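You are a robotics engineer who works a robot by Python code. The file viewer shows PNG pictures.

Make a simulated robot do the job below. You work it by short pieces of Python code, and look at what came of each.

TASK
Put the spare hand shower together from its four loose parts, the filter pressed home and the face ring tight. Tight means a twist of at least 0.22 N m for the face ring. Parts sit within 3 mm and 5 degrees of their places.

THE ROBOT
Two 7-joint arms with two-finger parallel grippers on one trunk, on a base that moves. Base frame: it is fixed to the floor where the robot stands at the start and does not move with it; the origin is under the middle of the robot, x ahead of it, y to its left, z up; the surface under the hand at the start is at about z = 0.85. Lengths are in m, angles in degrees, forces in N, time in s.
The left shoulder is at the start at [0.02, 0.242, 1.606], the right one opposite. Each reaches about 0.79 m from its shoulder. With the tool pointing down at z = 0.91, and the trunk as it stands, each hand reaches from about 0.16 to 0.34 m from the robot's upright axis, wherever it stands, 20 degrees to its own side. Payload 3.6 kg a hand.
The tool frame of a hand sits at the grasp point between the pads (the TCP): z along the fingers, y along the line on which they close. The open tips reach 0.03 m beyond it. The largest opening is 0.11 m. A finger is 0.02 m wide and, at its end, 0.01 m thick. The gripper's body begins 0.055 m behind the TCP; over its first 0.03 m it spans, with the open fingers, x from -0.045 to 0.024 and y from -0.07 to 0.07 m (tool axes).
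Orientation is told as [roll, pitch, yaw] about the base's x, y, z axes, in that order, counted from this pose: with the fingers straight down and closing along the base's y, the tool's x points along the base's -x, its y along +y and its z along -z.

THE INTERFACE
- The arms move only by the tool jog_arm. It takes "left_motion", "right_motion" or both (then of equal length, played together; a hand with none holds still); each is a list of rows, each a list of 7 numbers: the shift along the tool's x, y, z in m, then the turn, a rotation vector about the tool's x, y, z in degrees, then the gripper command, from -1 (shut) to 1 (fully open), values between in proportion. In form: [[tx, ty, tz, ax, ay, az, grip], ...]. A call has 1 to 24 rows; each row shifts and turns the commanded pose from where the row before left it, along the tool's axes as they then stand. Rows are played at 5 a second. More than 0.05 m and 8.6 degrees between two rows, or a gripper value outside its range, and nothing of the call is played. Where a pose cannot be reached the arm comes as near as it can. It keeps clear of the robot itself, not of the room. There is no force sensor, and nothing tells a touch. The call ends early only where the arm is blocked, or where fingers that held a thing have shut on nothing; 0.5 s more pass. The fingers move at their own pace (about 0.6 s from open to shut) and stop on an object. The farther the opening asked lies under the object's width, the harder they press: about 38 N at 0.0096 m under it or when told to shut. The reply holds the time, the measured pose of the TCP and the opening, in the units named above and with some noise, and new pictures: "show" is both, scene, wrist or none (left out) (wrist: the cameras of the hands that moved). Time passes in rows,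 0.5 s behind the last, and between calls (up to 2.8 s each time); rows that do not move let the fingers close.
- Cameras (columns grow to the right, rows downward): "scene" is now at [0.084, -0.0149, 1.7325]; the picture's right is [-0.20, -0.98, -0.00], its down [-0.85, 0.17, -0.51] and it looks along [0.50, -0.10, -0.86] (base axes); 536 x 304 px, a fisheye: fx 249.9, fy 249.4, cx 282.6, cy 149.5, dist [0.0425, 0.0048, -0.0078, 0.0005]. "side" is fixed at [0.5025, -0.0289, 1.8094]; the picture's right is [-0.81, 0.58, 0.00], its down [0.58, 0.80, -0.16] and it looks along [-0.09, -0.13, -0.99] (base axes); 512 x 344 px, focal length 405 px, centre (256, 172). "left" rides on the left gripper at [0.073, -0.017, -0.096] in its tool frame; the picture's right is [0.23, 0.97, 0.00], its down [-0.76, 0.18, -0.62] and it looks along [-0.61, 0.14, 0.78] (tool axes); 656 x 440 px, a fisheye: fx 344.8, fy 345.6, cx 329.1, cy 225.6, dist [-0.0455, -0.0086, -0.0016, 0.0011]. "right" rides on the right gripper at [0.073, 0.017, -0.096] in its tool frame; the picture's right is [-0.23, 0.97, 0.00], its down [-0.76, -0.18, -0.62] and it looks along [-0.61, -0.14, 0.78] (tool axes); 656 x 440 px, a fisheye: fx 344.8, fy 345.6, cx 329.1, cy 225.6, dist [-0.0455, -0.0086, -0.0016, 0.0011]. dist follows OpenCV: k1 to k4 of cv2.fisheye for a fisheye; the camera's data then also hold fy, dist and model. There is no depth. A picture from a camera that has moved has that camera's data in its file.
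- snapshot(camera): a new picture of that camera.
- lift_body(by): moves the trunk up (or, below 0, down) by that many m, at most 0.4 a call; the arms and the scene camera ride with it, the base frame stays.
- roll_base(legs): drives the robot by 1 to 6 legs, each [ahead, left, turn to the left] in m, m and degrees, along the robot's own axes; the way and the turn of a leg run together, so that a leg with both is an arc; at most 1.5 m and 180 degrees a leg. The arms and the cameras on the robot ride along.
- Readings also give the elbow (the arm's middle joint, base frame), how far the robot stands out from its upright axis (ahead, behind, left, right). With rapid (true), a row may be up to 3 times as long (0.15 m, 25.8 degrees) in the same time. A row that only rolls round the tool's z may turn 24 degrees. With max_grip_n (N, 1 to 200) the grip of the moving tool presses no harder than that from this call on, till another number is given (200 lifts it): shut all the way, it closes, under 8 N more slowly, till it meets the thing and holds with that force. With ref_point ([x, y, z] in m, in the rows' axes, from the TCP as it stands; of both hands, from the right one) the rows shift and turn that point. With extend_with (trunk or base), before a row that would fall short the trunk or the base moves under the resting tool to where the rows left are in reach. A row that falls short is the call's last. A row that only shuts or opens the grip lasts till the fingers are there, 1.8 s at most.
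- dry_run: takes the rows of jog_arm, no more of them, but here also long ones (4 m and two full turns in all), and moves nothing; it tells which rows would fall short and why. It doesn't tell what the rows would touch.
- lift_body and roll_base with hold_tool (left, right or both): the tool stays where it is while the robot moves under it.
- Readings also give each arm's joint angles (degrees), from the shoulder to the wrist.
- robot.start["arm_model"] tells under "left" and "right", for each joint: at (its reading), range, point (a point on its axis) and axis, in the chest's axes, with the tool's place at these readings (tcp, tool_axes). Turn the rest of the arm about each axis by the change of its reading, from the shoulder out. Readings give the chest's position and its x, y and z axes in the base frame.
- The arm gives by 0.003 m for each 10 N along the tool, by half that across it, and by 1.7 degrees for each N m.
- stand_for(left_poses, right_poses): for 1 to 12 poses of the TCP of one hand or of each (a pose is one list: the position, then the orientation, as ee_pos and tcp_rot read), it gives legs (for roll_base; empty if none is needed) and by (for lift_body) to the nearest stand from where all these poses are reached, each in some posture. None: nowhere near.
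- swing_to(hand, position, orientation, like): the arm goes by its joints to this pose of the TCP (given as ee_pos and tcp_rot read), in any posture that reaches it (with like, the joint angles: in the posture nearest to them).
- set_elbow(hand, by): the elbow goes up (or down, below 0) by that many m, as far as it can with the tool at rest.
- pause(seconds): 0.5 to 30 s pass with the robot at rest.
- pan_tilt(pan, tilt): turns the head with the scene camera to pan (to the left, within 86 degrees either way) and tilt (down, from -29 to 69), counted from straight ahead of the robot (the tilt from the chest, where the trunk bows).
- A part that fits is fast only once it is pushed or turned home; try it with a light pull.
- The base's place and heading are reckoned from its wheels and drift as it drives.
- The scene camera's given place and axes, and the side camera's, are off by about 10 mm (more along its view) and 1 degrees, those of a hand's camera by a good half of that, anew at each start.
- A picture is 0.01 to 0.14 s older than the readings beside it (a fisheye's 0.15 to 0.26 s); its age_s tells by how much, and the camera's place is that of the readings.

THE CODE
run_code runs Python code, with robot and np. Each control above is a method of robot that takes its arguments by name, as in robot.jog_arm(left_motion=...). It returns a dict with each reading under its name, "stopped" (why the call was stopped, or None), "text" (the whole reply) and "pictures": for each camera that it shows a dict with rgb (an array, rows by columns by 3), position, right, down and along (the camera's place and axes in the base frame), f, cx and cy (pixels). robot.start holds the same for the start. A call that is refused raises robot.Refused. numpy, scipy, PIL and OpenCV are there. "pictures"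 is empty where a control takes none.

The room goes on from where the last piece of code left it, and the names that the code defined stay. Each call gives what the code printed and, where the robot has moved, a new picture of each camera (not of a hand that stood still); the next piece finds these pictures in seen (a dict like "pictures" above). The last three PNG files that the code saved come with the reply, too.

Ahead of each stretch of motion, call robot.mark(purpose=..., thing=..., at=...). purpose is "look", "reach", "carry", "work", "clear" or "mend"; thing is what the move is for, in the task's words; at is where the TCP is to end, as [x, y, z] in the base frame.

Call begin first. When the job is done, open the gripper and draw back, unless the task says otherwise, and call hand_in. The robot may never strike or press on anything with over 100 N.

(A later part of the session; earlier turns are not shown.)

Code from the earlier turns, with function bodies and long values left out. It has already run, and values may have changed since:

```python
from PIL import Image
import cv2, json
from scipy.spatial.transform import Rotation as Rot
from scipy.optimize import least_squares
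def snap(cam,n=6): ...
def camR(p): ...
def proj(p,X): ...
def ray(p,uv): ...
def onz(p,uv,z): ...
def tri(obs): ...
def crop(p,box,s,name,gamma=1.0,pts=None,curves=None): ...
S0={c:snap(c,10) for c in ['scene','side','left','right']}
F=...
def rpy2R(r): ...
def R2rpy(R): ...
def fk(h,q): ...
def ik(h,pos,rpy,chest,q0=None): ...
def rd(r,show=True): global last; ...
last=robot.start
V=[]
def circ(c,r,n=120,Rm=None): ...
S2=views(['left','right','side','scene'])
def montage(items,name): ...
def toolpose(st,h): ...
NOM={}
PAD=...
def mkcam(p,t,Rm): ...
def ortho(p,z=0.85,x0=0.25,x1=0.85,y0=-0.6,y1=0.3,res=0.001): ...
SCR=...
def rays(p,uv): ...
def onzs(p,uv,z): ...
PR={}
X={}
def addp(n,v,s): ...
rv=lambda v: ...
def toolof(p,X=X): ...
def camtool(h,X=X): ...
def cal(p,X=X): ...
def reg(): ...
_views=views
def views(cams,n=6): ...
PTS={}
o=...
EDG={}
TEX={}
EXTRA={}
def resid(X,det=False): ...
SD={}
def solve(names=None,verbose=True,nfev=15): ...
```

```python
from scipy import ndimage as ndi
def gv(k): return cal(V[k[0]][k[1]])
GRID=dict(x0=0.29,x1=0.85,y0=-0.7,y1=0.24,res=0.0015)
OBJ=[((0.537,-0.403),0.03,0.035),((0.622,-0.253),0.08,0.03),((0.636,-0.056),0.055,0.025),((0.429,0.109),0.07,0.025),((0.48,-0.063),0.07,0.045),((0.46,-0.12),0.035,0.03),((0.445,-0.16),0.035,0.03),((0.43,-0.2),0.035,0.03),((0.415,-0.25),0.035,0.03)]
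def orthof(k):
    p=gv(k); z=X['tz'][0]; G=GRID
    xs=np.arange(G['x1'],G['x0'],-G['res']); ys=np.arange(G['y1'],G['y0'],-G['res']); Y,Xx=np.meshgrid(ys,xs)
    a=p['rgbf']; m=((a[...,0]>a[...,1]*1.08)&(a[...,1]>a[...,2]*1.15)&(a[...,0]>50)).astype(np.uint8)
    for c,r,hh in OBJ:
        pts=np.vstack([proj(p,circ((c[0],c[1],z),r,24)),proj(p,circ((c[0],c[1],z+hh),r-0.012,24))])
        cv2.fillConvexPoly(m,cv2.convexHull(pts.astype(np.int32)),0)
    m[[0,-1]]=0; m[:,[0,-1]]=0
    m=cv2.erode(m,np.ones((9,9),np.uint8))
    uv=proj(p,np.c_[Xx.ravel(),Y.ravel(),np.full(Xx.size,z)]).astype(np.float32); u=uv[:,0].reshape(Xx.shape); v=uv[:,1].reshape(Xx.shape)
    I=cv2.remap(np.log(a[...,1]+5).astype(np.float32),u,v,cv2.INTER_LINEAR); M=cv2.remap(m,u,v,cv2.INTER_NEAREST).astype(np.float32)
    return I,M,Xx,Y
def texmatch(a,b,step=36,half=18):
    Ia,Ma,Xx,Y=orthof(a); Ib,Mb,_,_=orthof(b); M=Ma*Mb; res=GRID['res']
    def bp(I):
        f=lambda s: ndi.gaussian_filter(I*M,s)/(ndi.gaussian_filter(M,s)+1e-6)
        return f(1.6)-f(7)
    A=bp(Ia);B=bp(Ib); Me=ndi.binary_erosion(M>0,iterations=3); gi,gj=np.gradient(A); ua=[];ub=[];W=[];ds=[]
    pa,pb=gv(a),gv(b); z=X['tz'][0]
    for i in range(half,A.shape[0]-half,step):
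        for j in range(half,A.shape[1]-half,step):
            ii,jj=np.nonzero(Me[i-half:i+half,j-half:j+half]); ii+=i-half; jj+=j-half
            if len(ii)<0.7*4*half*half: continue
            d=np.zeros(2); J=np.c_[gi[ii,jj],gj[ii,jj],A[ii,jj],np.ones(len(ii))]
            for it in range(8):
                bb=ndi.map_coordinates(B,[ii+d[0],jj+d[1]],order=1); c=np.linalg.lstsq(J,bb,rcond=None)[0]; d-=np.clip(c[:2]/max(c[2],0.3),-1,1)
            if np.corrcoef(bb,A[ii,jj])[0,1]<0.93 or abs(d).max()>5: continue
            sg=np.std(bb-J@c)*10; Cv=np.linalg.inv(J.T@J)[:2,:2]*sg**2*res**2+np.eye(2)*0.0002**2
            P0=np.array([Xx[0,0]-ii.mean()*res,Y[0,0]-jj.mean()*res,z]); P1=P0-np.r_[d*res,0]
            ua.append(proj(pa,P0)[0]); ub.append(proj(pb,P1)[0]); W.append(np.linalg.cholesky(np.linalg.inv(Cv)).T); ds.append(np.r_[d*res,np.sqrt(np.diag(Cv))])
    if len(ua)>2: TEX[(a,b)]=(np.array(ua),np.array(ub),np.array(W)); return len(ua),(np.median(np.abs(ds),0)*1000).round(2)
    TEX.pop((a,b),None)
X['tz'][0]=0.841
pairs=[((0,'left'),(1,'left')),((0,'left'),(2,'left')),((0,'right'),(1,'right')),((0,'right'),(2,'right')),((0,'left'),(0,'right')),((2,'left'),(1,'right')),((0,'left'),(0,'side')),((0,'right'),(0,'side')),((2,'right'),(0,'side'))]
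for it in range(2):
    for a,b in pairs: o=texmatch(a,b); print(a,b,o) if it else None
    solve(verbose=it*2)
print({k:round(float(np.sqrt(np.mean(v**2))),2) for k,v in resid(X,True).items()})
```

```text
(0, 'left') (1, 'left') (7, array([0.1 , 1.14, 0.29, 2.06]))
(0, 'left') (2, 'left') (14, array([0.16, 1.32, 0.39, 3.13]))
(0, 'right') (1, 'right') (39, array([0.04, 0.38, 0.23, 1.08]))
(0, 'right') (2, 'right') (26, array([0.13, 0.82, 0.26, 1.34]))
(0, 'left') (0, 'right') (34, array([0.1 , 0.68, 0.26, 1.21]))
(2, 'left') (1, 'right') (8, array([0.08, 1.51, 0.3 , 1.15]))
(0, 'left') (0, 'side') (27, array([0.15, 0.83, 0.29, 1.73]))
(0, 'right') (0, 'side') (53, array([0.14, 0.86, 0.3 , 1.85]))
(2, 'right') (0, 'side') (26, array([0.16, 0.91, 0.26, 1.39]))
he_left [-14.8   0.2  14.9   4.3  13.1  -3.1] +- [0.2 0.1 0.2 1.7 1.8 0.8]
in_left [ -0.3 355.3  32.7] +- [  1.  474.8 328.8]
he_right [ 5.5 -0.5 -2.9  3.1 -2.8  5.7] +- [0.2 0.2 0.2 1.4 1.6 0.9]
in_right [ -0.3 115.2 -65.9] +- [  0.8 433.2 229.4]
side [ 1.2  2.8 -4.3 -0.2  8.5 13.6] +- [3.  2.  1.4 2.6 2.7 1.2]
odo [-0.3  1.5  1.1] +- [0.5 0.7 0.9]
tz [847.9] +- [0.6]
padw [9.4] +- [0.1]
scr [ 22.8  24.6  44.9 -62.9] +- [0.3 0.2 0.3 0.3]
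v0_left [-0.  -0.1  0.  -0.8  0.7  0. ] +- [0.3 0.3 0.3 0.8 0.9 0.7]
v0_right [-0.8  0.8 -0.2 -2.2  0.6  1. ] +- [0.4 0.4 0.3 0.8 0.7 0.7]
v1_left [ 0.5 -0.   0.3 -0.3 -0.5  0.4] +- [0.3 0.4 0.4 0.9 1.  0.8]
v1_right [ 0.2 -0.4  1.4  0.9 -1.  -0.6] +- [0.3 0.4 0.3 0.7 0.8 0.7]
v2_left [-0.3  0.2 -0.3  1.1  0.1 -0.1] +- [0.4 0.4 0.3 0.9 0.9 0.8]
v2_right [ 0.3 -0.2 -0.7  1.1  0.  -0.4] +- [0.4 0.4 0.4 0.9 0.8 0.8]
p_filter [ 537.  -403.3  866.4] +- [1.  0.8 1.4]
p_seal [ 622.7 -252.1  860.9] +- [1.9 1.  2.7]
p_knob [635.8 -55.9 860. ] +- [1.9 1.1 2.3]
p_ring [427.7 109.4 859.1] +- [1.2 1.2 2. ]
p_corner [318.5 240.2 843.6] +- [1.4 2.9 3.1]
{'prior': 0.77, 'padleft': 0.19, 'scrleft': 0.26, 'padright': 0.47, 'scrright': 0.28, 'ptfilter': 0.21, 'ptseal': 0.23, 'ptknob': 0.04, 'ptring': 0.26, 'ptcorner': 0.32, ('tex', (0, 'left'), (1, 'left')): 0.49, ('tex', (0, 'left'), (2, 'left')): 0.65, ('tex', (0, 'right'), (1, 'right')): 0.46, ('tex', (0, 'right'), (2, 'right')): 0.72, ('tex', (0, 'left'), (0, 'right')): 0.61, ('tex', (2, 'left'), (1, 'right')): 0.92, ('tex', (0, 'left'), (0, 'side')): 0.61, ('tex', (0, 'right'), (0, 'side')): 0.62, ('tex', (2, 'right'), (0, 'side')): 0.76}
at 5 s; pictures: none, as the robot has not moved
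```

```python
def chan(p,mode):
    a=p['rgbf']
    if mode=='blue': return a[...,2]-a[...,0]
    if mode=='red': return a[...,0]-1.4*a[...,1]
    if mode=='b': return a[...,2]
    return a.mean(2)
def edges(k,ob,cn,mode,sign,rng=2.5,arc=None,thr=3,n=48,sgpx=0.5,ridge=False,store=True,c=None,zr=None):
    p=gv(k); z,r=X['c_'+cn] if zr is None else zr; c=np.r_[X['o_'+ob] if c is None else c,z]
    I=ndi.gaussian_filter(chan(p,mode),0.6); a=p['rgbf']
    green=ndi.binary_dilation(ndi.binary_opening((a[...,1]>a[...,0]*1.18)&(a[...,1]>a[...,2]*1.18)&(a[...,1]>25),iterations=1),iterations=3)
    P1=circ(c,r,n); u=proj(p,P1); tg=np.roll(u,-1,0)-np.roll(u,1,0); nr=np.c_[tg[:,1],-tg[:,0]]; nr/=np.linalg.norm(nr,axis=1)[:,None]
    du=((proj(p,circ(c,r+0.001,n))-u)*nr).sum(1); nr*=np.sign(du)[:,None]; du=abs(du)
    away=c[:2]-p['position'][:2]; ang=np.degrees(np.arccos(np.clip((P1[:,:2]-c[:2])@away/np.linalg.norm(away)/r,-1,1)))
    s=np.arange(-rng,rng+.01,0.1); out=[];sg=[]
    for i in range(n):
        if arc and not(arc[0]<=ang[i]<=arc[1]): continue
        if not(4<u[i,0]<I.shape[1]-5 and 4<u[i,1]<I.shape[0]-5) or green[int(u[i,1]),int(u[i,0])]: continue
        q=u[i]+s[:,None]*nr[i]; v=ndi.map_coordinates(I,[q[:,1],q[:,0]],order=3); gr=v if ridge else np.gradient(v,0.1)*sign if sign else abs(np.gradient(v,0.1))
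        j=gr.argmax()
        if 0<j<len(s)-1 and gr[j]>thr: out.append(q[j]); sg.append(sgpx*0.001/du[i])
    if store:
        if len(out)>3: EDG[(k,ob,cn)]=(np.array(out),np.array(sg))
        else: EDG.pop((k,ob,cn),None)
    return np.array(out),np.array(sg)
for ob,c in dict(filter=(0.537,-0.4033),seal=(0.6227,-0.2521),plate=(0.636,-0.056),ring=(0.4277,0.1094),head=(0.481,-0.063)).items(): addp('o_'+ob,c,0.1)
for cn,c in dict(ftop=(0.8664,0.016),seal=(0.861,0.0335),ptop=(0.85,0.04),rin=(0.859,0.034),htop=(0.875,0.043),hcav=(0.868,0.03),hsock=(0.856,0.017)).items(): addp('c_'+cn,c,0.1)
for n in ['filter','seal','ring']: PTS.pop(n); PR.pop('p_'+n)
def alle():
    for k in [(0,'left'),(2,'left'),(0,'right'),(1,'right'),(2,'right'),(0,'side')]: edges(k,'filter','ftop','blue',-1,arc=(0,100),n=24)
    for k in [(0,'right'),(0,'side')]: edges(k,'seal','seal','red',1,ridge=True,thr=15)
    for k in [(0,'left'),(2,'left'),(2,'right'),(0,'side')]: edges(k,'plate','ptop','b',-1,thr=8)
    for k in [(0,'left'),(1,'left'),(2,'left'),(0,'right'),(0,'side')]: edges(k,'ring','rin','b',1,thr=8)
for it in range(2): alle(); solve(verbose=it*2)
print({k:round(float(np.sqrt(np.mean(v**2))),2) for k,v in resid(X,True).items()})
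def over(k,ob,cns,s=6,gamma=0.6,marg=14,extra=[]):
    p=gv(k); cs=[proj(p,circ(np.r_[X['o_'+ob],zr[0]],zr[1],72)) for zr in [X['c_'+c] if isinstance(c,str) else c for c in cns]]
    al=np.vstack(cs); box=np.r_[al.min(0)-marg,al.max(0)+marg].astype(int)
    return (p,box,s,gamma,None,cs+extra)
montage([over((2,'left'),'head',['htop','hcav','hsock']),over((0,'left'),'head',['htop','hcav','hsock'],8)],'a.png')
tz=X['tz'][0]
montage([over((1,'left'),'ring',['rin',(tz,0.049)]),over((2,'right'),'filter',['ftop',(tz,0.016)],8),over((2,'left'),'filter',['ftop',(tz,0.016)],8)],'b.png')
```

```text
he_left [-14.7   0.2  14.9   5.   13.1  -3.1] +- [0.2 0.1 0.2 1.4 1.7 0.8]
in_left [  0.2 366.4  67.1] +- [  0.9 460.2 312.3]
he_right [ 5.7 -0.4 -2.9  4.  -3.   5.7] +- [0.2 0.2 0.2 1.2 1.5 0.9]
in_right [ -0.2 211.6 -63.3] +- [  0.8 421.1 224.7]
side [-0.7  3.  -3.5  1.  10.1 13.4] +- [2.7 1.7 1.1 2.2 2.4 1.1]
odo [-0.3  1.7  1. ] +- [0.5 0.6 0.9]
tz [848.] +- [0.6]
padw [9.4] +- [0.1]
scr [ 22.8  24.7  45.  -62.9] +- [0.3 0.2 0.3 0.3]
v0_left [-0.2 -0.3 -0.  -1.2  0.3 -0.1] +- [0.3 0.3 0.3 0.8 0.8 0.7]
v0_right [-0.9  0.8 -0.1 -2.1  0.6  1.1] +- [0.3 0.4 0.3 0.8 0.7 0.7]
v1_left [ 0.7  0.1  0.2 -0.6 -0.3  0.4] +- [0.4 0.3 0.3 0.9 0.9 0.8]
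v1_right [ 0.2 -0.4  1.5  0.8 -0.9 -0.6] +- [0.3 0.3 0.3 0.7 0.8 0.7]
v2_left [-0.3  0.1 -0.4  1.7  0.2  0. ] +- [0.4 0.3 0.3 0.9 0.8 0.8]
v2_right [ 0.3 -0.1 -0.6  1.1 -0.  -0.6] +- [0.4 0.3 0.3 0.8 0.8 0.8]
p_knob [635.9 -55.8 860.2] +- [1.9 1.1 2.3]
p_corner [318.6 240.3 843.5] +- [1.4 2.8 3. ]
o_filter [ 537.  -403.2] +- [0.5 0.4]
o_seal [ 623.2 -251.9] +- [0.6 0.4]
o_plate [636.1 -55.8] +- [0.6 0.5]
o_ring [427.9 109.4] +- [0.5 0.6]
o_head [481. -63.] +- [100. 100.]
c_ftop [869.2  15.7] +- [0.6 0.1]
c_seal [862.2  33.3] +- [0.7 0.1]
c_ptop [854.4  39.1] +- [0.6 0.1]
c_rin [863.5  33.5] +- [0.6 0.1]
c_htop [875.  43.] +- [100. 100.]
c_hcav [868.  30.] +- [100. 100.]
c_hsock [856.  17.] +- [100. 100.]
{'prior': 0.74, 'padleft': 0.23, 'scrleft': 0.26, 'padright': 0.48, 'scrright': 0.27, 'ptknob': 0.05, 'ptcorner': 0.3, ((0, 'left'), 'filter', 'ftop'): 0.33, ((2, 'left'), 'filter', 'ftop'): 0.4, ((0, 'right'), 'filter', 'ftop'): 0.3, ((1, 'right'), 'filter', 'ftop'): 0.34, ((2, 'right'), 'filter', 'ftop'): 0.35, ((0, 'side'), 'filter', 'ftop'): 0.22, ((0, 'right'), 'seal', 'seal'): 0.22, ((0, 'side'), 'seal', 'seal'): 0.25, ((0, 'left'), 'plate', 'ptop'): 0.33, ((2, 'left'), 'plate', 'ptop'): 0.47, ((2, 'right'), 'plate', 'ptop'): 0.38, ((0, 'side'), 'plate', 'ptop'): 0.3, ((0, 'left'), 'ring', 'rin'): 0.35, ((1, 'left'), 'ring', 'rin'): 0.6, ((2, 'left'), 'ring', 'rin'): 0.33, ((0, 'right'), 'ring', 'rin'): 0.75, ((0, 'side'), 'ring', 'rin'): 0.36, ('tex', (0, 'left'), (1, 'left')): 0.53, ('tex', (0, 'left'), (2, 'left')): 0.64, ('tex', (0, 'right'), (1, 'right')): 0.47, ('tex', (0, 'right'), (2, 'right')): 0.71, ('tex', (0, 'left'), (0, 'right')): 0.62, ('tex', (2, 'left'), (1, 'right')): 0.94, ('tex', (0, 'left'), (0, 'side')): 0.63, ('tex', (0, 'right'), (0, 'side')):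 0.63, ('tex', (2, 'right'), (0, 'side')): 0.75}
at 5 s; pictures: a.png, b.png
```

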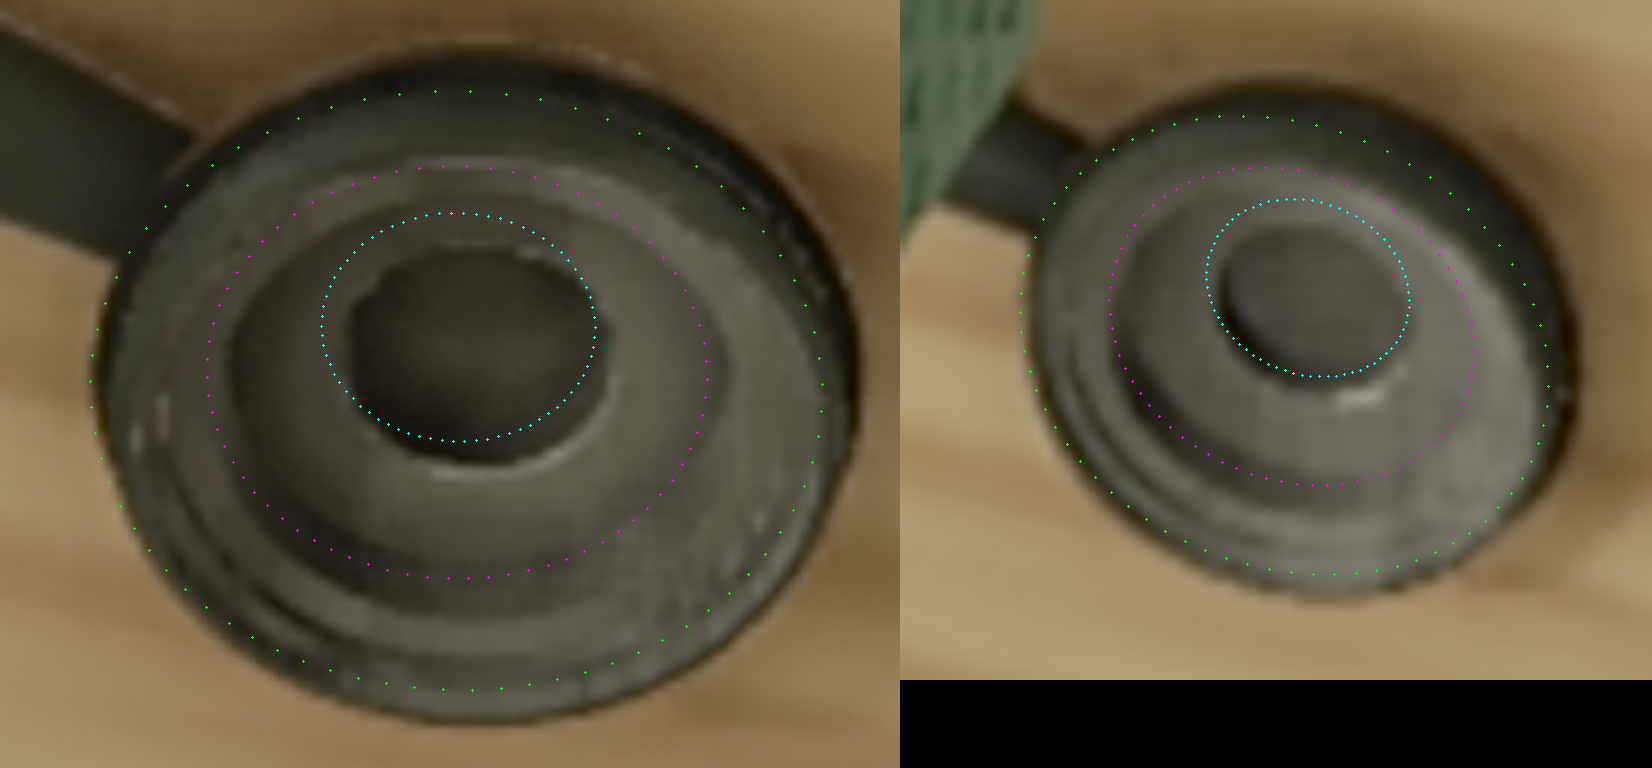

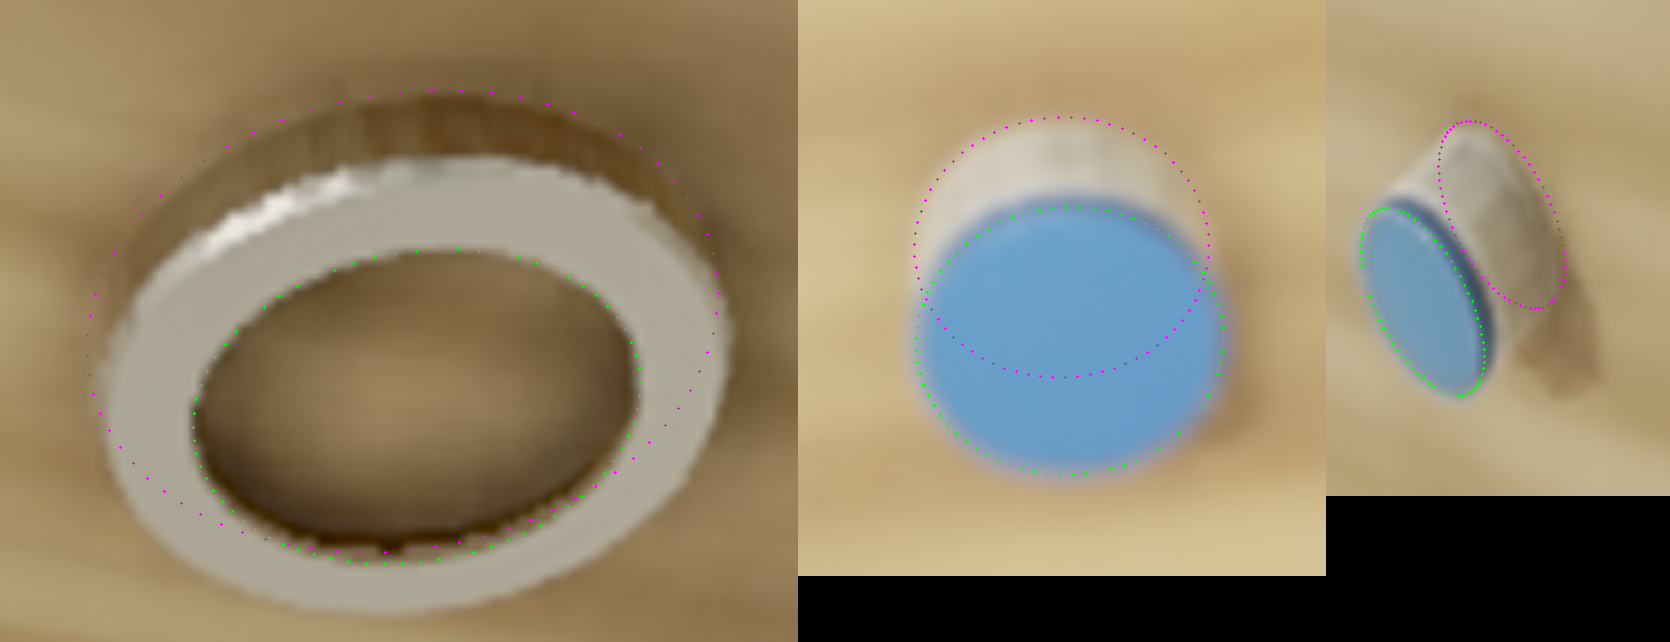

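```python
X['o_head'][:]=[0.4855,-0.0602]; X['c_htop'][:]=[0.876,0.0425]; X['c_hcav'][:]=[0.869,0.030]; X['c_hsock'][:]=[0.856,0.0165]
def heade():
    for k in [(0,'left'),(2,'left'),(0,'right'),(1,'right')]:
        edges(k,'head','htop','blue',-1,arc=(0,55),n=72,thr=4)
    for k in [(0,'left'),(1,'left'),(2,'left'),(0,'right'),(1,'right'),(0,'side')]:
        edges(k,'head','hsock','g',1,thr=2,n=24,rng=2)
        edges(k,'head','hcav','g',1,thr=2,rng=1.8,arc=(0,110) if k not in[(2,'left'),(0,'side')] else None)
for it in range(3): heade(); solve(['o_head','c_htop','c_hcav','c_hsock'],verbose=it==2)
print({k:round(float(np.sqrt(np.mean(v**2))),2) for k,v in resid(X,True).items() if k[1]=='head'})
def stretch(p,lo,hi):
    q=dict(p); q['rgbf']=np.clip((p['rgbf']-lo)/(hi-lo),0,1)*255; return q
a=over((2,'left'),'head',['htop','hcav','hsock'],gamma=0.8); b=over((1,'right'),'head',['htop','hcav','hsock'],8,gamma=0.8)
montage([(stretch(a[0],0,90),)+a[1:],(stretch(a[0],0,90),)+a[1:4]],'a.png')
c=over((1,'left'),'head',['htop','hcav','hsock'],8,gamma=0.8)
montage([(stretch(b[0],10,130),)+b[1:],(stretch(c[0],0,120),)+c[1:]],'b.png')
a=over((0,'side'),'head',['htop','hcav','hsock'],12,gamma=0.8); b=over((2,'right'),'head',['htop','hcav','hsock'],8,gamma=0.8,marg=22)
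montage([(stretch(a[0],0,100),)+a[1:],(stretch(b[0],0,120),)+b[1:]],'c.png')
```

```text
o_head [480.7 -60.6] +- [0.1 0.1]
c_htop [882.5  41.9] +- [0.4 0.4]
c_hcav [875.   30.8] +- [0.1 0.1]
c_hsock [862.   16.3] +- [0.2 0.1]
{((0, 'left'), 'head', 'htop'): 0.22, ((2, 'left'), 'head', 'htop'): 0.56, ((0, 'right'), 'head', 'htop'): 0.41, ((1, 'right'), 'head', 'htop'): 0.29, ((0, 'left'), 'head', 'hsock'): 0.65, ((0, 'left'), 'head', 'hcav'): 0.99, ((1, 'left'), 'head', 'hsock'): 0.58, ((1, 'left'), 'head', 'hcav'): 0.6, ((2, 'left'), 'head', 'hsock'): 0.76, ((2, 'left'), 'head', 'hcav'): 0.87, ((0, 'right'), 'head', 'hsock'): 0.69, ((0, 'right'), 'head', 'hcav'): 0.33, ((1, 'right'), 'head', 'hsock'): 1.07, ((1, 'right'), 'head', 'hcav'): 0.4, ((0, 'side'), 'head', 'hsock'): 0.62, ((0, 'side'), 'head', 'hcav'): 0.6}
at 5 s; pictures: a.png, b.png, c.png
```

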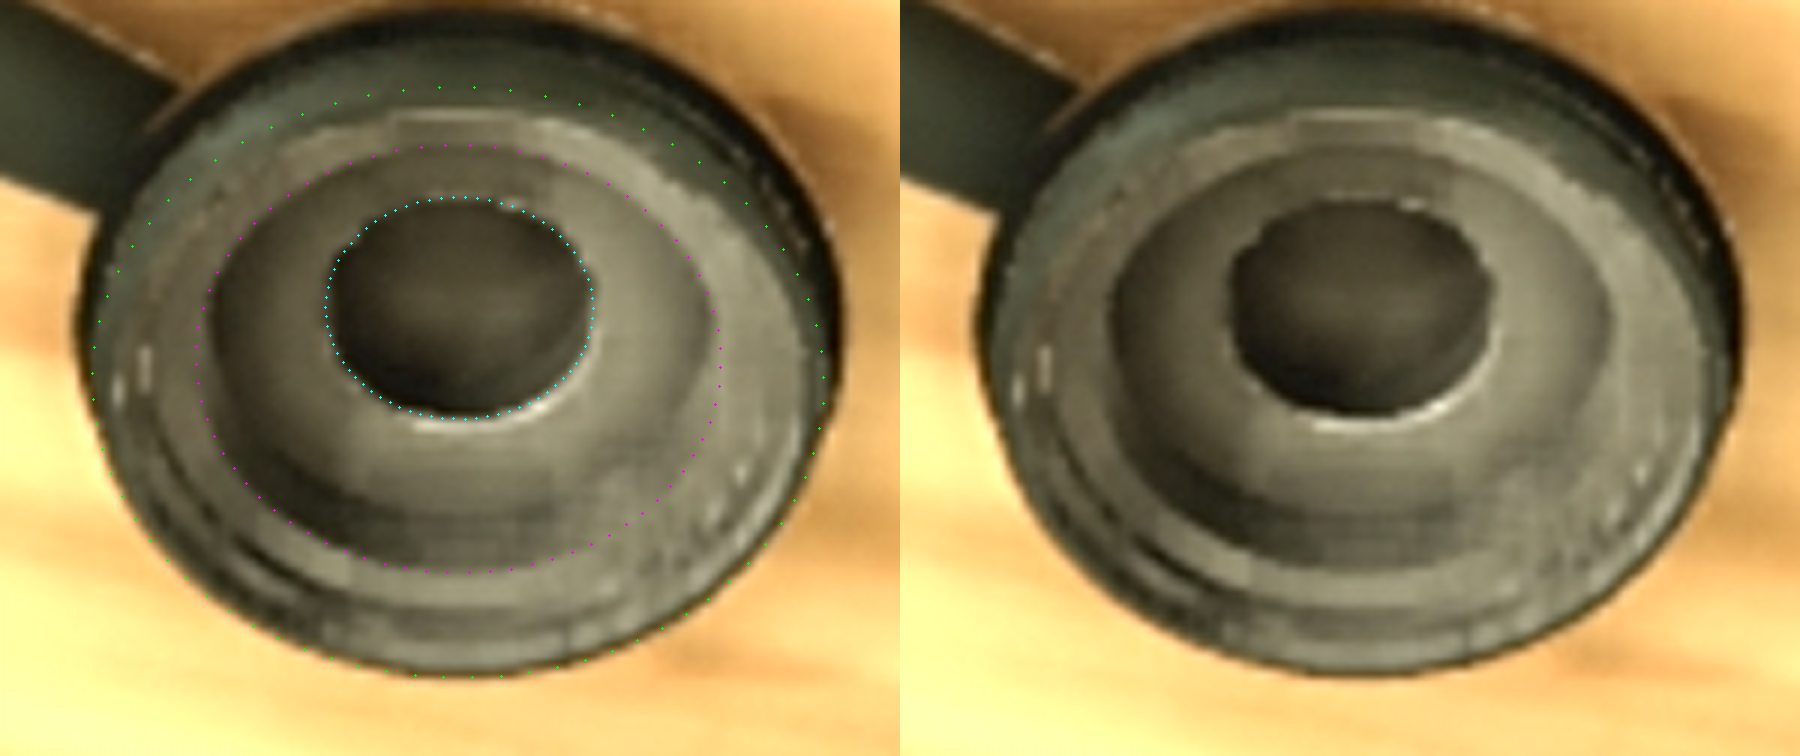

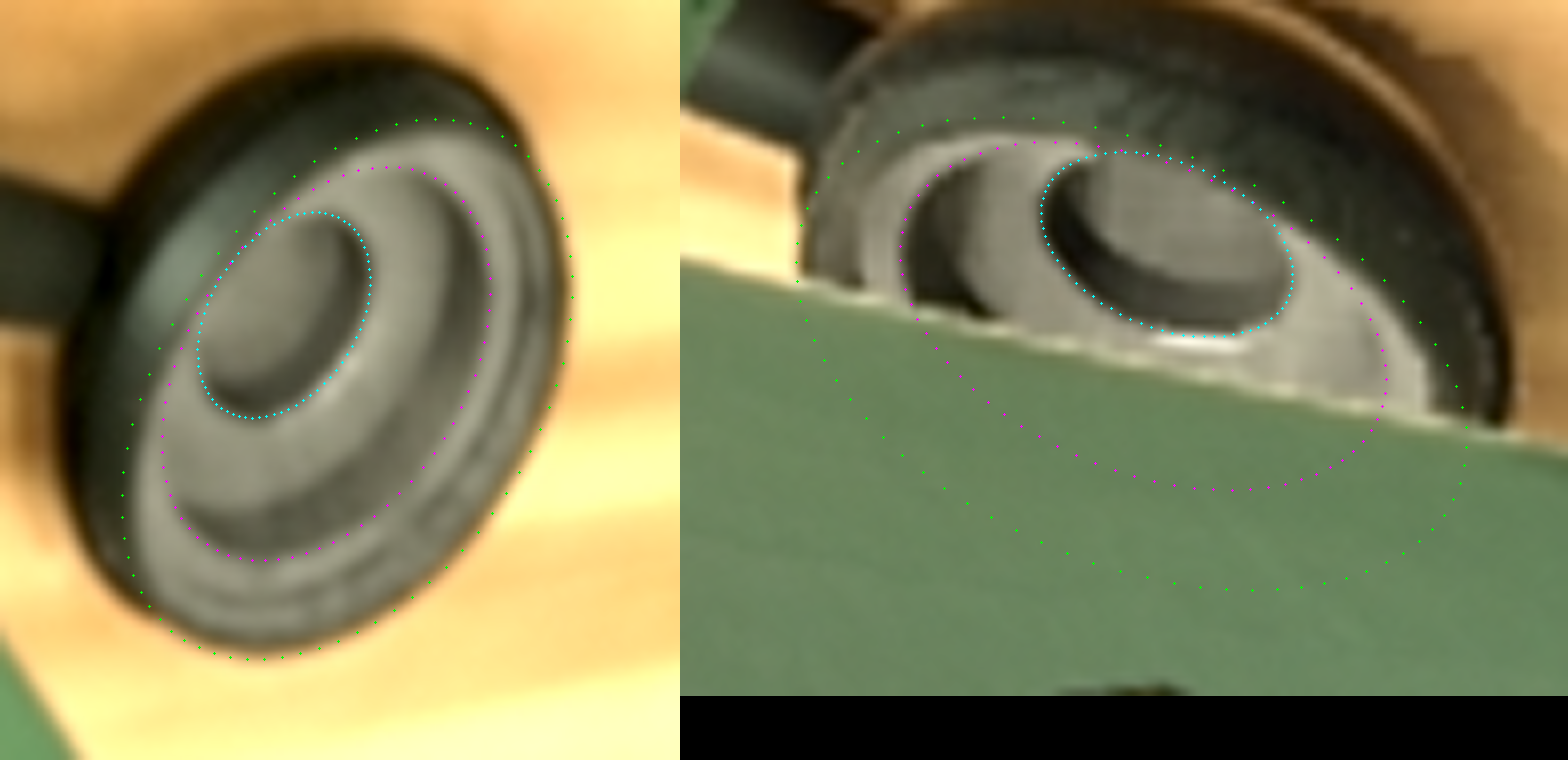

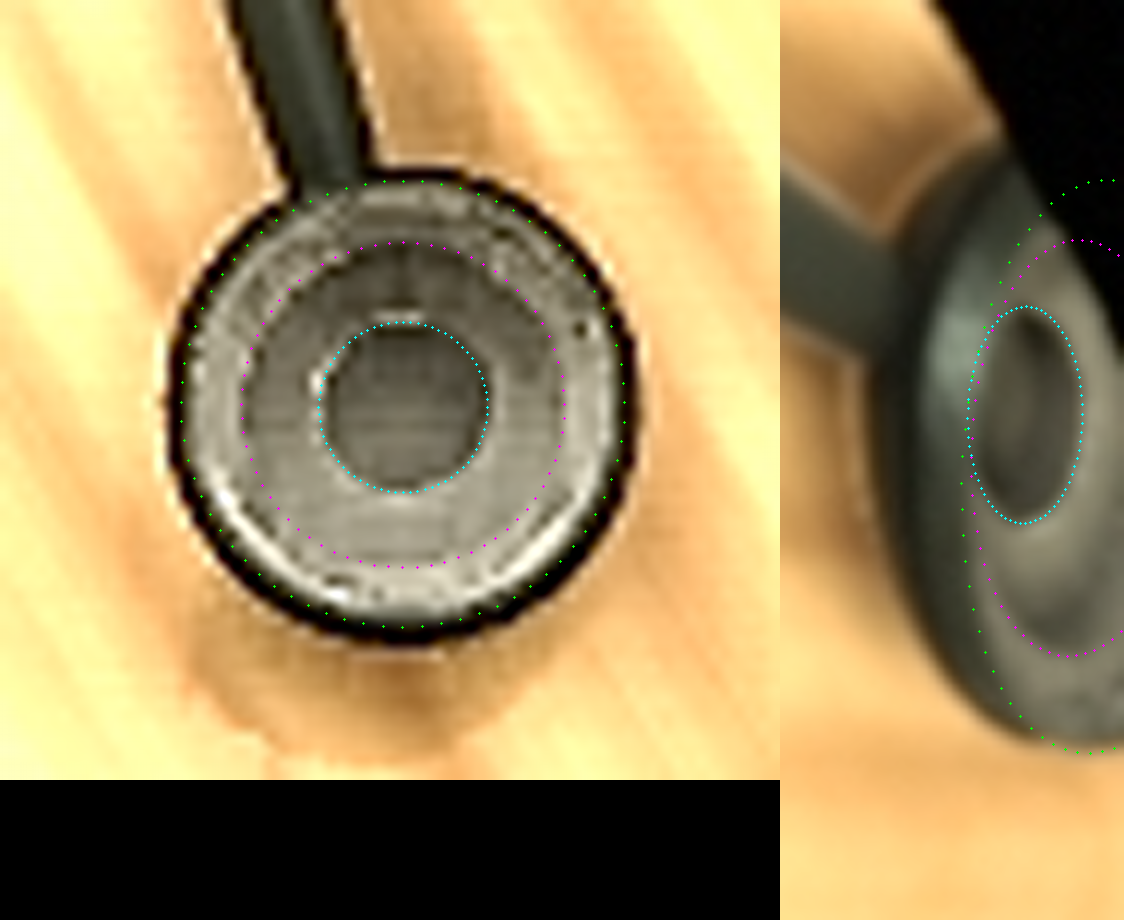

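```python
from scipy.spatial.transform import Slerp
from scipy.interpolate import PchipInterpolator
for zc in [1.32,1.29,1.26]:
    ch=np.array([0.12,-0.099,zc]); print(zc)
    print(' L plate',*ik('left',np.array([0.636,-0.056,0.885]),[0,0,-60],ch))
    print(' L head',*ik('left',np.array([0.481,-0.06,0.90]),[0,0,0],ch,[27,13,-43,107,99,-157,120]))
    print(' L ring',*ik('left',np.array([0.428,0.109,0.882]),[0,0,0],ch))
    print(' L standby',*ik('left',np.array([0.50,0.10,1.0]),[0,0,-80],ch))
    print(' R seal',*ik('right',np.array([0.623,-0.252,0.888]),[0,0,0],ch))
    print(' R head',*ik('right',np.array([0.481,-0.06,0.90]),[0,0,0],ch))
# commanded poses
CMD={'left':[np.array([0.3998,-0.0722,0.9902]),rpy2R([0,0,0])],'right':[np.array([0.4787,-0.4031,1.0171]),rpy2R([0,0,0])]}
for h in CMD:
    t,Rt=toolof(S2[h]); print(h,t,R2rpy(Rt))
GR={'left':1.0,'right':1.0}
g2c=lambda gap: float(np.clip(gap/0.055-1,-1,1))
def path(h,wps,n=None,v=0.035,w=7.5,ease=True):
    # wps: list of (pos, rpy or None, grip or None); smooth path through them
    p0,Rr=CMD[h]; Ps=[p0]; E=[R2rpy(Rr)]; G=[GR[h]]
    if h in YAW: E[0][2]+=360*round((YAW[h]-E[0][2])/360)
    for p,r,g in wps:
        Ps.append(np.array(p,float)); E.append(E[-1] if r is None else np.array(r,float)); G.append(G[-1] if g is None else g)
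    Ps=np.array(Ps);E=np.array(E)
    d=np.maximum(np.maximum(np.linalg.norm(np.diff(Ps,axis=0),axis=1)/v,np.linalg.norm(np.diff(E,axis=0),axis=1)/w),0.3); s=np.r_[0,np.cumsum(d)]
    n=n or int(np.ceil(s[-1]*1.08+(1 if ease else 0)))
    wt=np.ones(n)
    if ease and n>2: wt[[0,-1]]=0.5
    u=np.cumsum(wt)/wt.sum()*s[-1]; Q=PchipInterpolator(s,np.c_[Ps,E,G])(u)
    return [(q[:3],rpy2R(q[3:6]),float(np.clip(q[6],-1,1)),q[5]) for q in Q]
YAW={}
def rows(h,poses):
    p,Rr=CMD[h]; out=[]
    for q in poses:
        out.append([float(x) for x in np.r_[Rr.T@(q[0]-p),Rot.from_matrix(Rr.T@q[1]).as_rotvec(degrees=True),q[2]]]); p,Rr=q[:2]
    return out
def brief(r):
    print('t',r['time_s'],'stopped',r['stopped'])
    if r['stopped']: print(r['text'])
    for h in CMD: print(' ',h,r[h+'_ee_pos'],r[h+'_tcp_rot'],'gap',r[h+'_finger_gap'],'q',r[h+'_joint angles'],'meas-cmd mm',((np.array(r[h+'_ee_pos'])-CMD[h][0])*1000).round(1),'cmd rpy',R2rpy(CMD[h][1]).round(1))
def play(left=None,right=None,dry=False,**kw):
    a={}
    for h,ps in(('left',left),('right',right)):
        if ps: a[h+'_motion']=rows(h,ps)
    if dry: print(robot.dry_run(**a)['text']); return
    r=rd(robot.jog_arm(**a,**kw),False)
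    for h,ps in(('left',left),('right',right)):
        if ps: CMD[h]=[ps[-1][0],ps[-1][1]]; GR[h]=ps[-1][2]; YAW[h]=ps[-1][3]
    brief(r); return r
pl=path('left',[((0.49,0.10,1.0),(0,0,-75),None)])
pr=path('right',[((0.537,-0.4032,0.95),(0,0,0),g2c(0.06))],n=len(pl))
print(len(pl)); play(pl,pr,dry=True)
```

```text
1.32
 L plate [ 49.  -9. -38.  36.  54. -99.   0.] 0.0
 L head [  27.    7.  -51.   92.   73. -129.  100.] 0.0
 L ring [  -0.   16.  -19.  113.   66. -136.   75.] 0.0
 L standby [  31.   31.  -38.  112.  108. -150.   29.] 0.0
 R seal [  35.   -4.  -12.   60.   43. -117.   52.] 0.0
 R head [  15.  -22.  -28.   80.   35. -130.   77.] 0.0
1.29
 L plate [  48.   -8.  -37.   45.   57. -109.    6.] 0.0
 L head [  27.    6.  -48.   96.   79. -140.  106.] 0.0
 L ring [   1.   17.  -19.  117.   77. -147.   85.] 0.0
 L standby [  38.   35.  -43.  114.  116. -149.   35.] 0.0
 R seal [  35.   -5.  -10.   66.   46. -126.   56.] 0.0
 R head [  16.  -22.  -29.   84.   43. -140.   85.] 0.0
1.26
 L plate [  48.   -7.  -35.   51.   61. -118.   11.] 0.0
 L head [  28.    5.  -46.  100.   90. -153.  117.] 0.0
 L ring [  11.   31.  -32.  121.   90. -142.  100.] 0.0
 L standby [  45.   38.  -47.  116.  123. -149.   39.] 0.0
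 R seal [  35.   -7.   -7.   70.   49. -135.   60.] 0.0
 R head [  18.  -22.  -30.   88.   54. -152.   95.] 0.0
left [ 0.40013139 -0.07203627  0.98966569] [ 0.0106107  -0.10564284  0.03446714]
right [ 0.47903475 -0.4032128   1.01671442] [ 0.02438681  0.00306194 -0.07923791]
12
every row is in reach
at 5 s; pictures: scene, side
```

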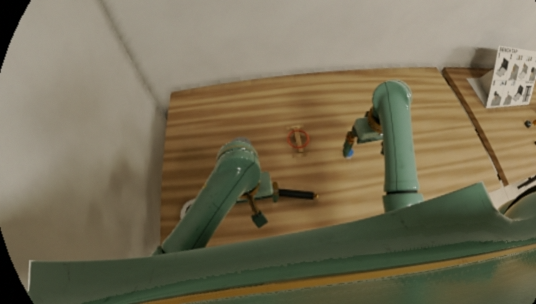

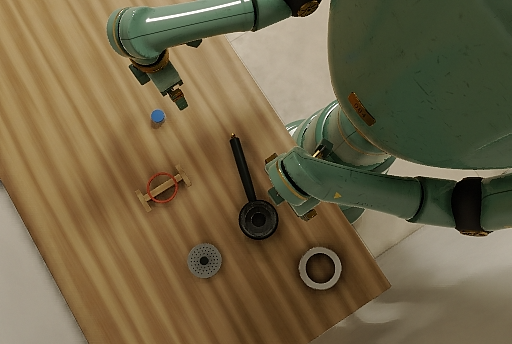

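```python
robot.mark(purpose='reach',thing='filter',at=[0.537,-0.403,0.89])
r=rd(robot.lift_body(by=-0.165,hold_tool='both'))
if not r['stopped']:
    for h in CMD: CMD[h]=[(CMD[h][0]+2*np.array(r[h+'_ee_pos']))/3,rpy2R(np.array(r[h+'_tcp_rot'])*0.7)]
    pl=path('left',[((0.49,0.10,1.0),(0,0,-75),None)])
    pr=path('right',[((0.537,-0.4032,0.935),(0,0,0),g2c(0.06))],n=len(pl))
    play(pl,pr)
    S3=views(['left','right','side'])
```

```text
time_s: 6.0
left_ee_pos: [0.4013, -0.0733, 0.9908]
left_tcp_rot: [-0.1, -0.1, -0.1]
left_finger_gap: 0.1101
left_joint angles: [4.5, -2.4, -40.1, 103.9, 53.4, -138.5, 93.2]
left_elbow: [0.1875, 0.1089, 1.1207]
left hand out of reach, approached as far as the arm can: row 1
right_ee_pos: [0.4793, -0.4039, 1.0181]
right_tcp_rot: [0.0, -0.1, -0.1]
right_finger_gap: 0.11
right_joint angles: [9.5, -6.3, 16.9, 106.4, 50.8, -147.6, 40.4]
right_elbow: [0.2173, -0.3164, 1.1267]
trunk travel left (down, up): [-0.541, 0.222]
robot x, y, heading: [0.1154, -0.0988, 0.0]
stands out: [0.421, 0.319, 0.304, 0.374]
chest position: [0.1236, -0.0997, 1.4275]
chest axes: [[0.9999, -0.0006, -0.0171], [0.0006, 1.0, 0.0001], [0.0171, -0.0002, 0.9999]]
head pan, tilt: [-11.4, 59.6]
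t 9.7 stopped None
  left [0.4899, 0.0989, 0.9994] [-0.1, 0.4, -75.1] gap 0.1101 q [19.5, 27.1, -37.0, 102.1, 76.5, -124.6, 7.4] meas-cmd mm [-0.1 -1.1 -0.6] cmd rpy [  0.   0. -75.]
  right [0.5368, -0.4043, 0.9367] [0.1, -0.2, -0.2] gap 0.0588 q [15.7, 4.7, 5.1, 79.0, 41.5, -115.2, 32.4] meas-cmd mm [-0.2 -1.1  1.7] cmd rpy [0. 0. 0.]
at 10 s; pictures: scene, right, left, side
```

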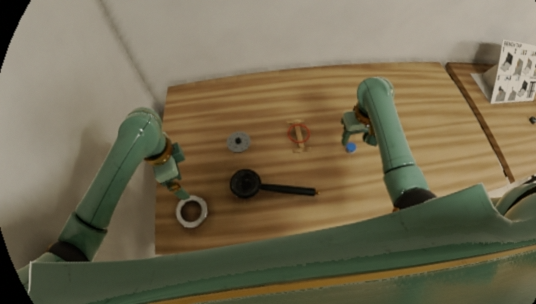

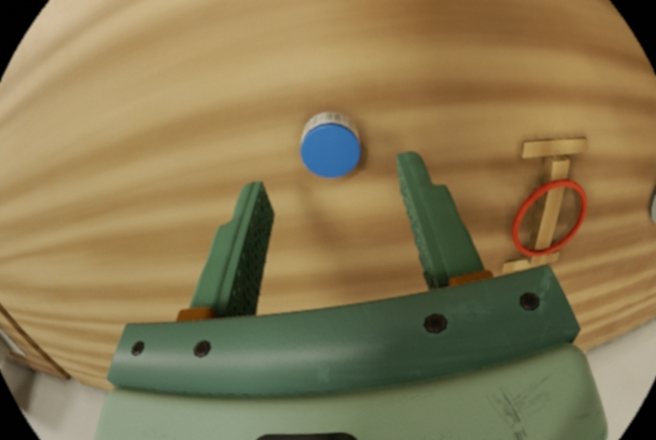

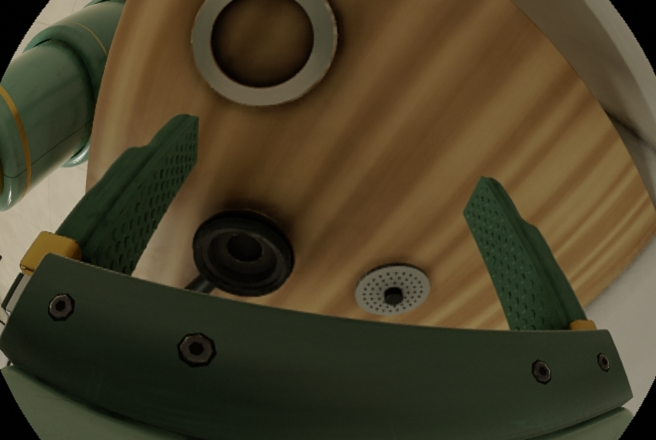

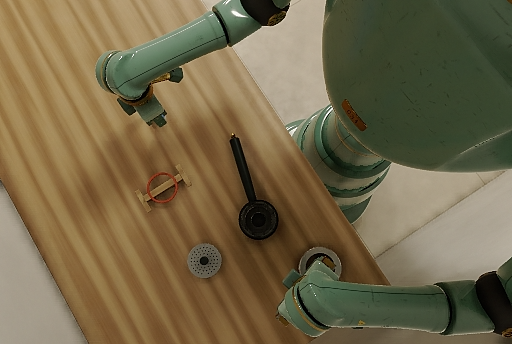

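```python
print(last['text'])
for n in list(PR):
    if n[0]=='v' : PR[n]=(PR[n][0],np.r_[[0.0005]*3,[0.0012]*3])
for it in range(2):
    edges((3,'right'),'filter','ftop','blue',-1,arc=(0,100),n=36,rng=3.5)
    edges((3,'right'),'seal','seal','red',1,ridge=True,thr=15)
    edges((3,'left'),'plate','ptop','b',-1,thr=6); edges((3,'left'),'ring','rin','b',1,thr=6)
    edges((3,'left'),'head','htop','blue',-1,arc=(0,55),n=72,thr=4); edges((3,'left'),'head','hsock','g',1,thr=2,n=24,rng=2)
    solve(['v3_left','v3_right'],verbose=0)
PTS['knob'].append(((3,'left'),np.array([393.5,297.5]),1))
for a,b in [((3,'left'),(0,'left')),((3,'left'),(0,'side')),((3,'right'),(2,'right')),((3,'right'),(0,'right'))]: print(texmatch(a,b))
solve(verbose=2)
tz=X['tz'][0]
montage([over((3,'right'),'filter',['ftop',(tz,0.016)],8),over((3,'right'),'seal',['seal'],5,marg=50)],'a.png')
a=over((3,'left'),'head',['htop','hcav','hsock'],7,gamma=0.8)
montage([(stretch(a[0],0,60),)+a[1:],over((3,'left'),'plate',['ptop',(0.8544,0.009),(0.864,0.009),(tz,0.039)],9)],'b.png')
```

```text
time_s: 9.7
left_ee_pos: [0.4899, 0.0989, 0.9994]
left_tcp_rot: [-0.1, 0.4, -75.1]
left_finger_gap: 0.1101
left_joint angles: [19.5, 27.1, -37.0, 102.1, 76.5, -124.6, 7.4]
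left_elbow: [0.2541, 0.2666, 1.1656]
right_ee_pos: [0.5368, -0.4043, 0.9367]
right_tcp_rot: [0.1, -0.2, -0.2]
right_finger_gap: 0.0588
right_joint angles: [15.7, 4.7, 5.1, 79.0, 41.5, -115.2, 32.4]
right_elbow: [0.2524, -0.3702, 1.1373]
left joints allow a turn about the tool's z of: [180.0, -190.0]
right joints allow a turn about the tool's z of: [80.0, -220.0]
trunk travel left (down, up): [-0.541, 0.222]
robot x, y, heading: [0.1155, -0.0988, 0.0]
stands out: [0.477, 0.319, 0.441, 0.362]
chest position: [0.1231, -0.1034, 1.428]
chest axes: [[0.9999, -0.0006, -0.0167], [0.0006, 1.0, 0.0022], [0.0167, -0.0023, 0.9999]]
head pan, tilt: [-11.4, 59.6]
(10, array([0.18, 0.86, 0.29, 1.35]))
(6, array([0.12, 0.74, 0.32, 1.66]))
(18, array([0.2 , 1.28, 0.26, 1.47]))
(12, array([0.24, 2.27, 0.27, 1.45]))
he_left [-14.7   0.1  15.    4.5  12.8  -3.3] +- [0.2 0.1 0.2 1.2 1.6 0.8]
in_left [  -0.2  413.9 -119.7] +- [  0.9 428.7 285.6]
he_right [ 5.7 -0.2 -3.   3.7 -2.6  5.3] +- [0.2 0.2 0.2 1.2 1.6 0.9]
in_right [ -0.1 454.5 -91.4] +- [  0.7 429.  218.7]
side [ 0.3  1.  -4.5  1.1  9.7 12.6] +- [2.4 1.6 1.1 2.  2.2 1.1]
odo [1.  0.5 0.6] +- [0.6 0.8 0.9]
tz [848.9] +- [0.5]
padw [9.4] +- [0.1]
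scr [ 22.6  24.9  45.3 -62.7] +- [0.3 0.2 0.3 0.2]
v0_left [-0.1 -0.6 -0.  -1.2  0.3 -0.5] +- [0.4 0.4 0.3 0.8 0.8 0.8]
v0_right [-0.9  1.2  0.1 -1.7  0.7  1.5] +- [0.4 0.4 0.3 0.8 0.8 0.8]
v1_left [ 0.8 -0.2  0.4 -0.7 -0.4 -0. ] +- [0.4 0.4 0.3 1.  1.1 0.9]
v1_right [ 0.1 -0.   1.9  1.3 -0.7 -0. ] +- [0.4 0.4 0.3 0.7 0.8 0.8]
v2_left [ 0.8 -1.5 -0.3  1.8 -0.3 -0.7] +- [0.4 0.6 0.3 0.9 0.9 0.9]
v2_right [ 1.  -1.1 -0.4  1.3 -0.4 -0.6] +- [0.5 0.6 0.3 0.8 0.9 0.8]
p_knob [636.6 -57.7 861.4] +- [1.4 1.1 1.6]
p_corner [320.  238.2 844.2] +- [1.3 2.8 3. ]
o_filter [ 537.5 -404.2] +- [0.6 0.6]
o_seal [ 623.3 -253.3] +- [0.6 0.6]
o_plate [636.7 -57.7] +- [0.6 0.6]
o_ring [429.1 107.4] +- [0.5 0.7]
o_head [481.3 -62.3] +- [0.4 0.6]
c_ftop [869.8  15.8] +- [0.6 0.1]
c_seal [863.3  33.4] +- [0.5 0.1]
c_ptop [855.1  39.1] +- [0.5 0.1]
c_rin [864.1  33.5] +- [0.5 0.1]
c_htop [883.7  41.5] +- [0.6 0.4]
c_hcav [876.   30.7] +- [0.5 0.1]
c_hsock [863.1  16.3] +- [0.5 0.1]
v3_left [-0.6  1.3 -0.1  0.6  0.2  1.4] +- [0.5 0.7 0.3 1.  0.9 1. ]
v3_right [-1.4  1.2 -0.7 -0.4  0.3 -1.1] +- [0.5 0.6 0.3 0.8 1.  0.8]
at 10 s; pictures: a.png, b.png
```

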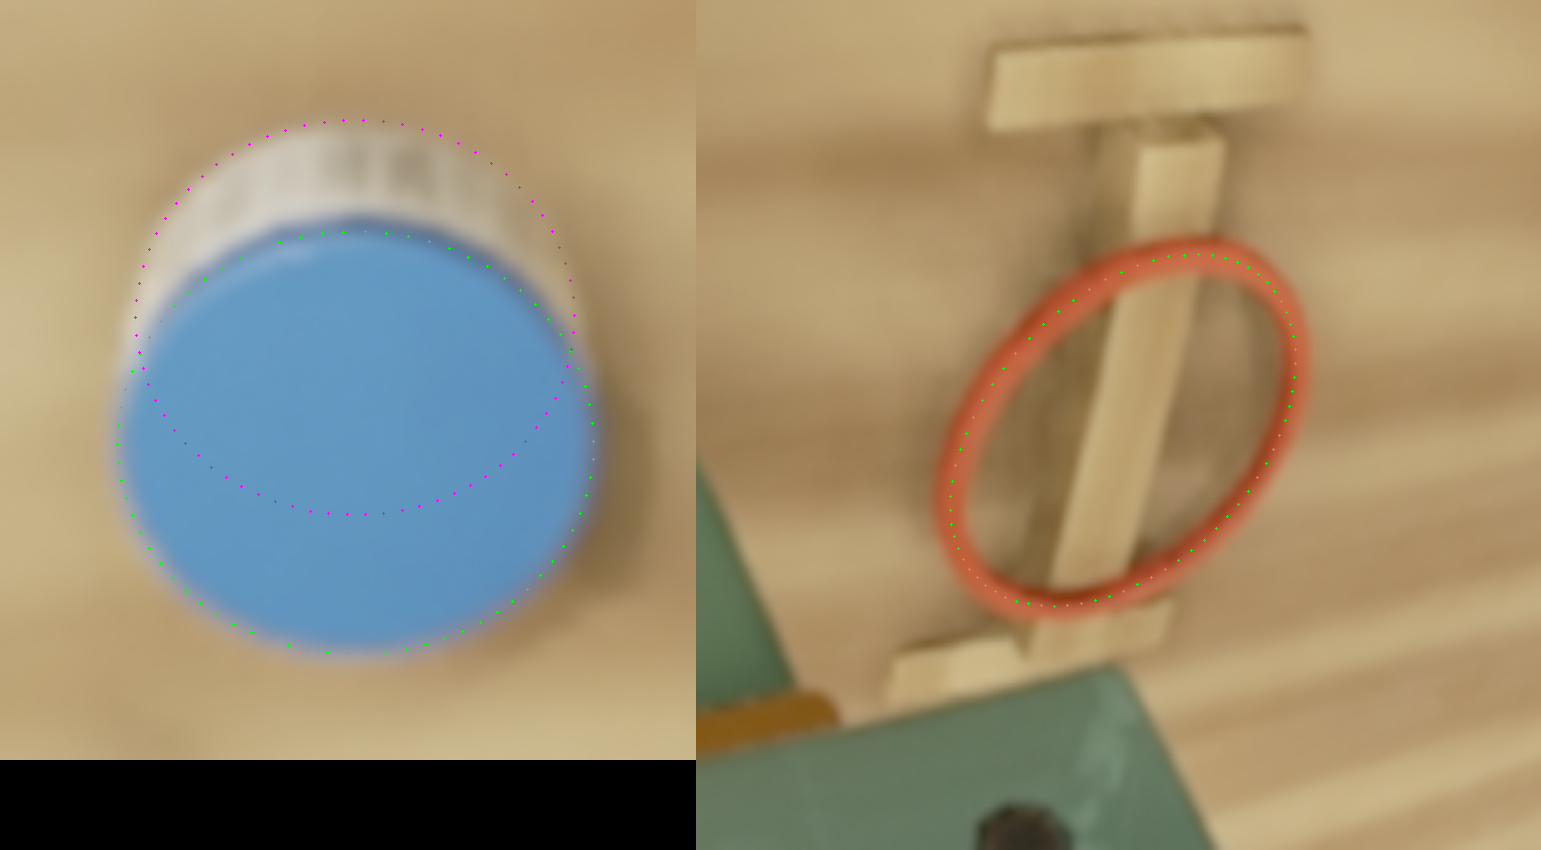

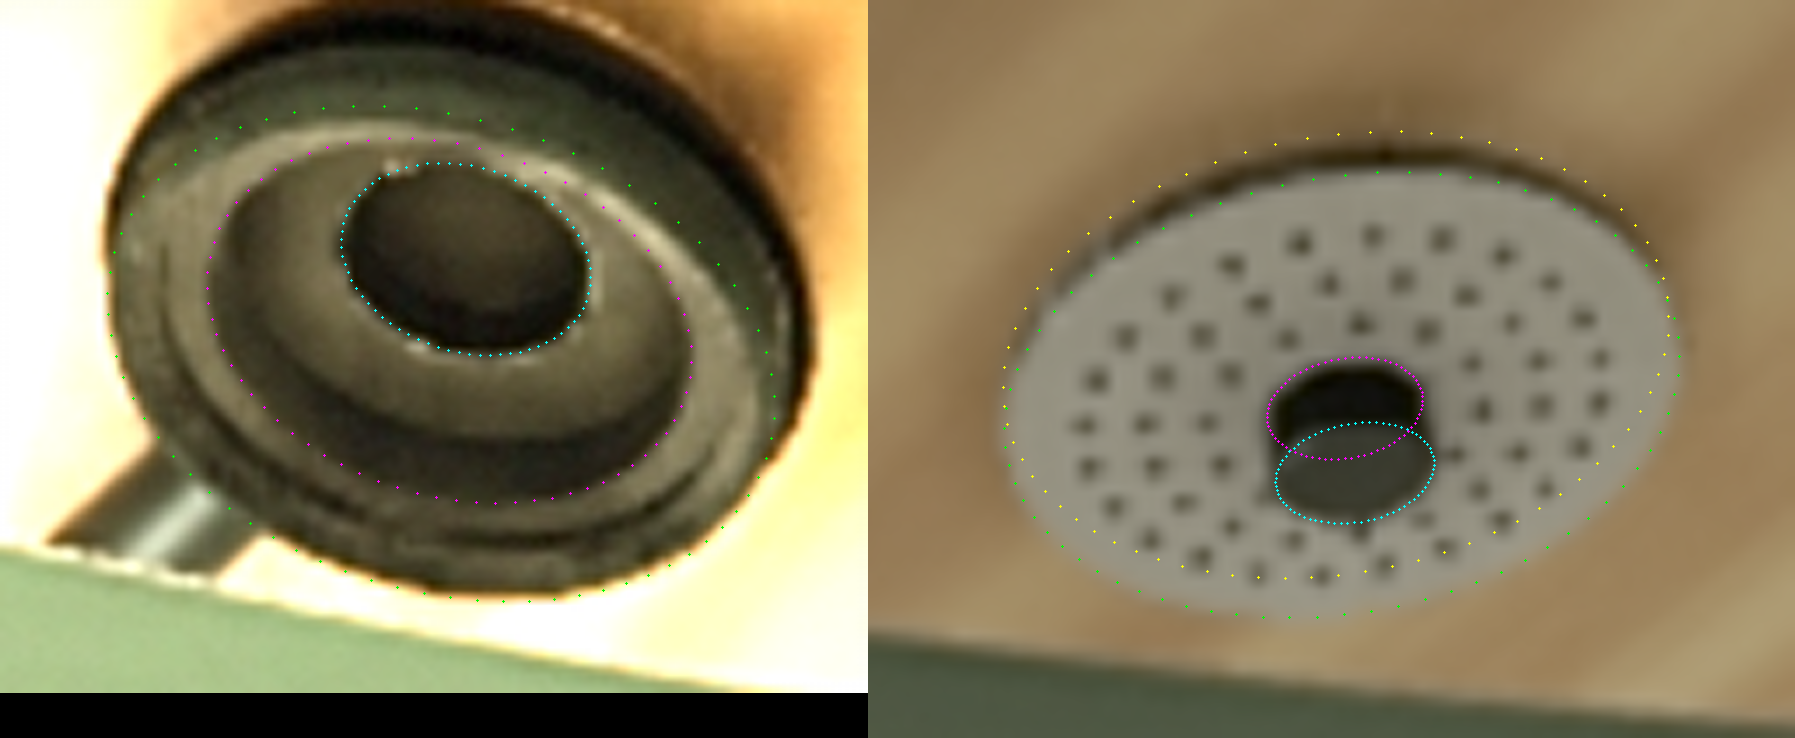

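```python
robot.mark(purpose='reach',thing='filter',at=[0.537,-0.404,0.891])
r=rd(robot.lift_body(by=-0.12,hold_tool='both'))
S4=views(['left','right','side'])
```

```text
time_s: 11.5
left_ee_pos: [0.4905, 0.1, 0.9998]
left_tcp_rot: [-0.1, 0.3, -74.9]
left_finger_gap: 0.1101
left_joint angles: [17.8, 24.5, -33.2, 103.0, 76.6, -129.2, 7.9]
left_elbow: [0.2518, 0.2587, 1.1526]
right_ee_pos: [0.5387, -0.4032, 0.9359]
right_tcp_rot: [0.0, -0.2, -0.2]
right_finger_gap: 0.0588
right_joint angles: [15.7, 4.7, 5.2, 80.1, 42.3, -116.8, 33.2]
right_elbow: [0.2495, -0.3682, 1.1301]
trunk travel left (down, up): [-0.536, 0.227]
robot x, y, heading: [0.1155, -0.0986, 0.0]
stands out: [0.478, 0.319, 0.43, 0.361]
chest position: [0.1238, -0.1009, 1.4228]
chest axes: [[0.9998, -0.0006, -0.0179], [0.0006, 1.0, 0.0007], [0.0179, -0.0007, 0.9998]]
head pan, tilt: [-11.4, 59.6]
stopped: the arm was blocked; the commanded pose is now the measured one
at 12 s; pictures: scene, side
```

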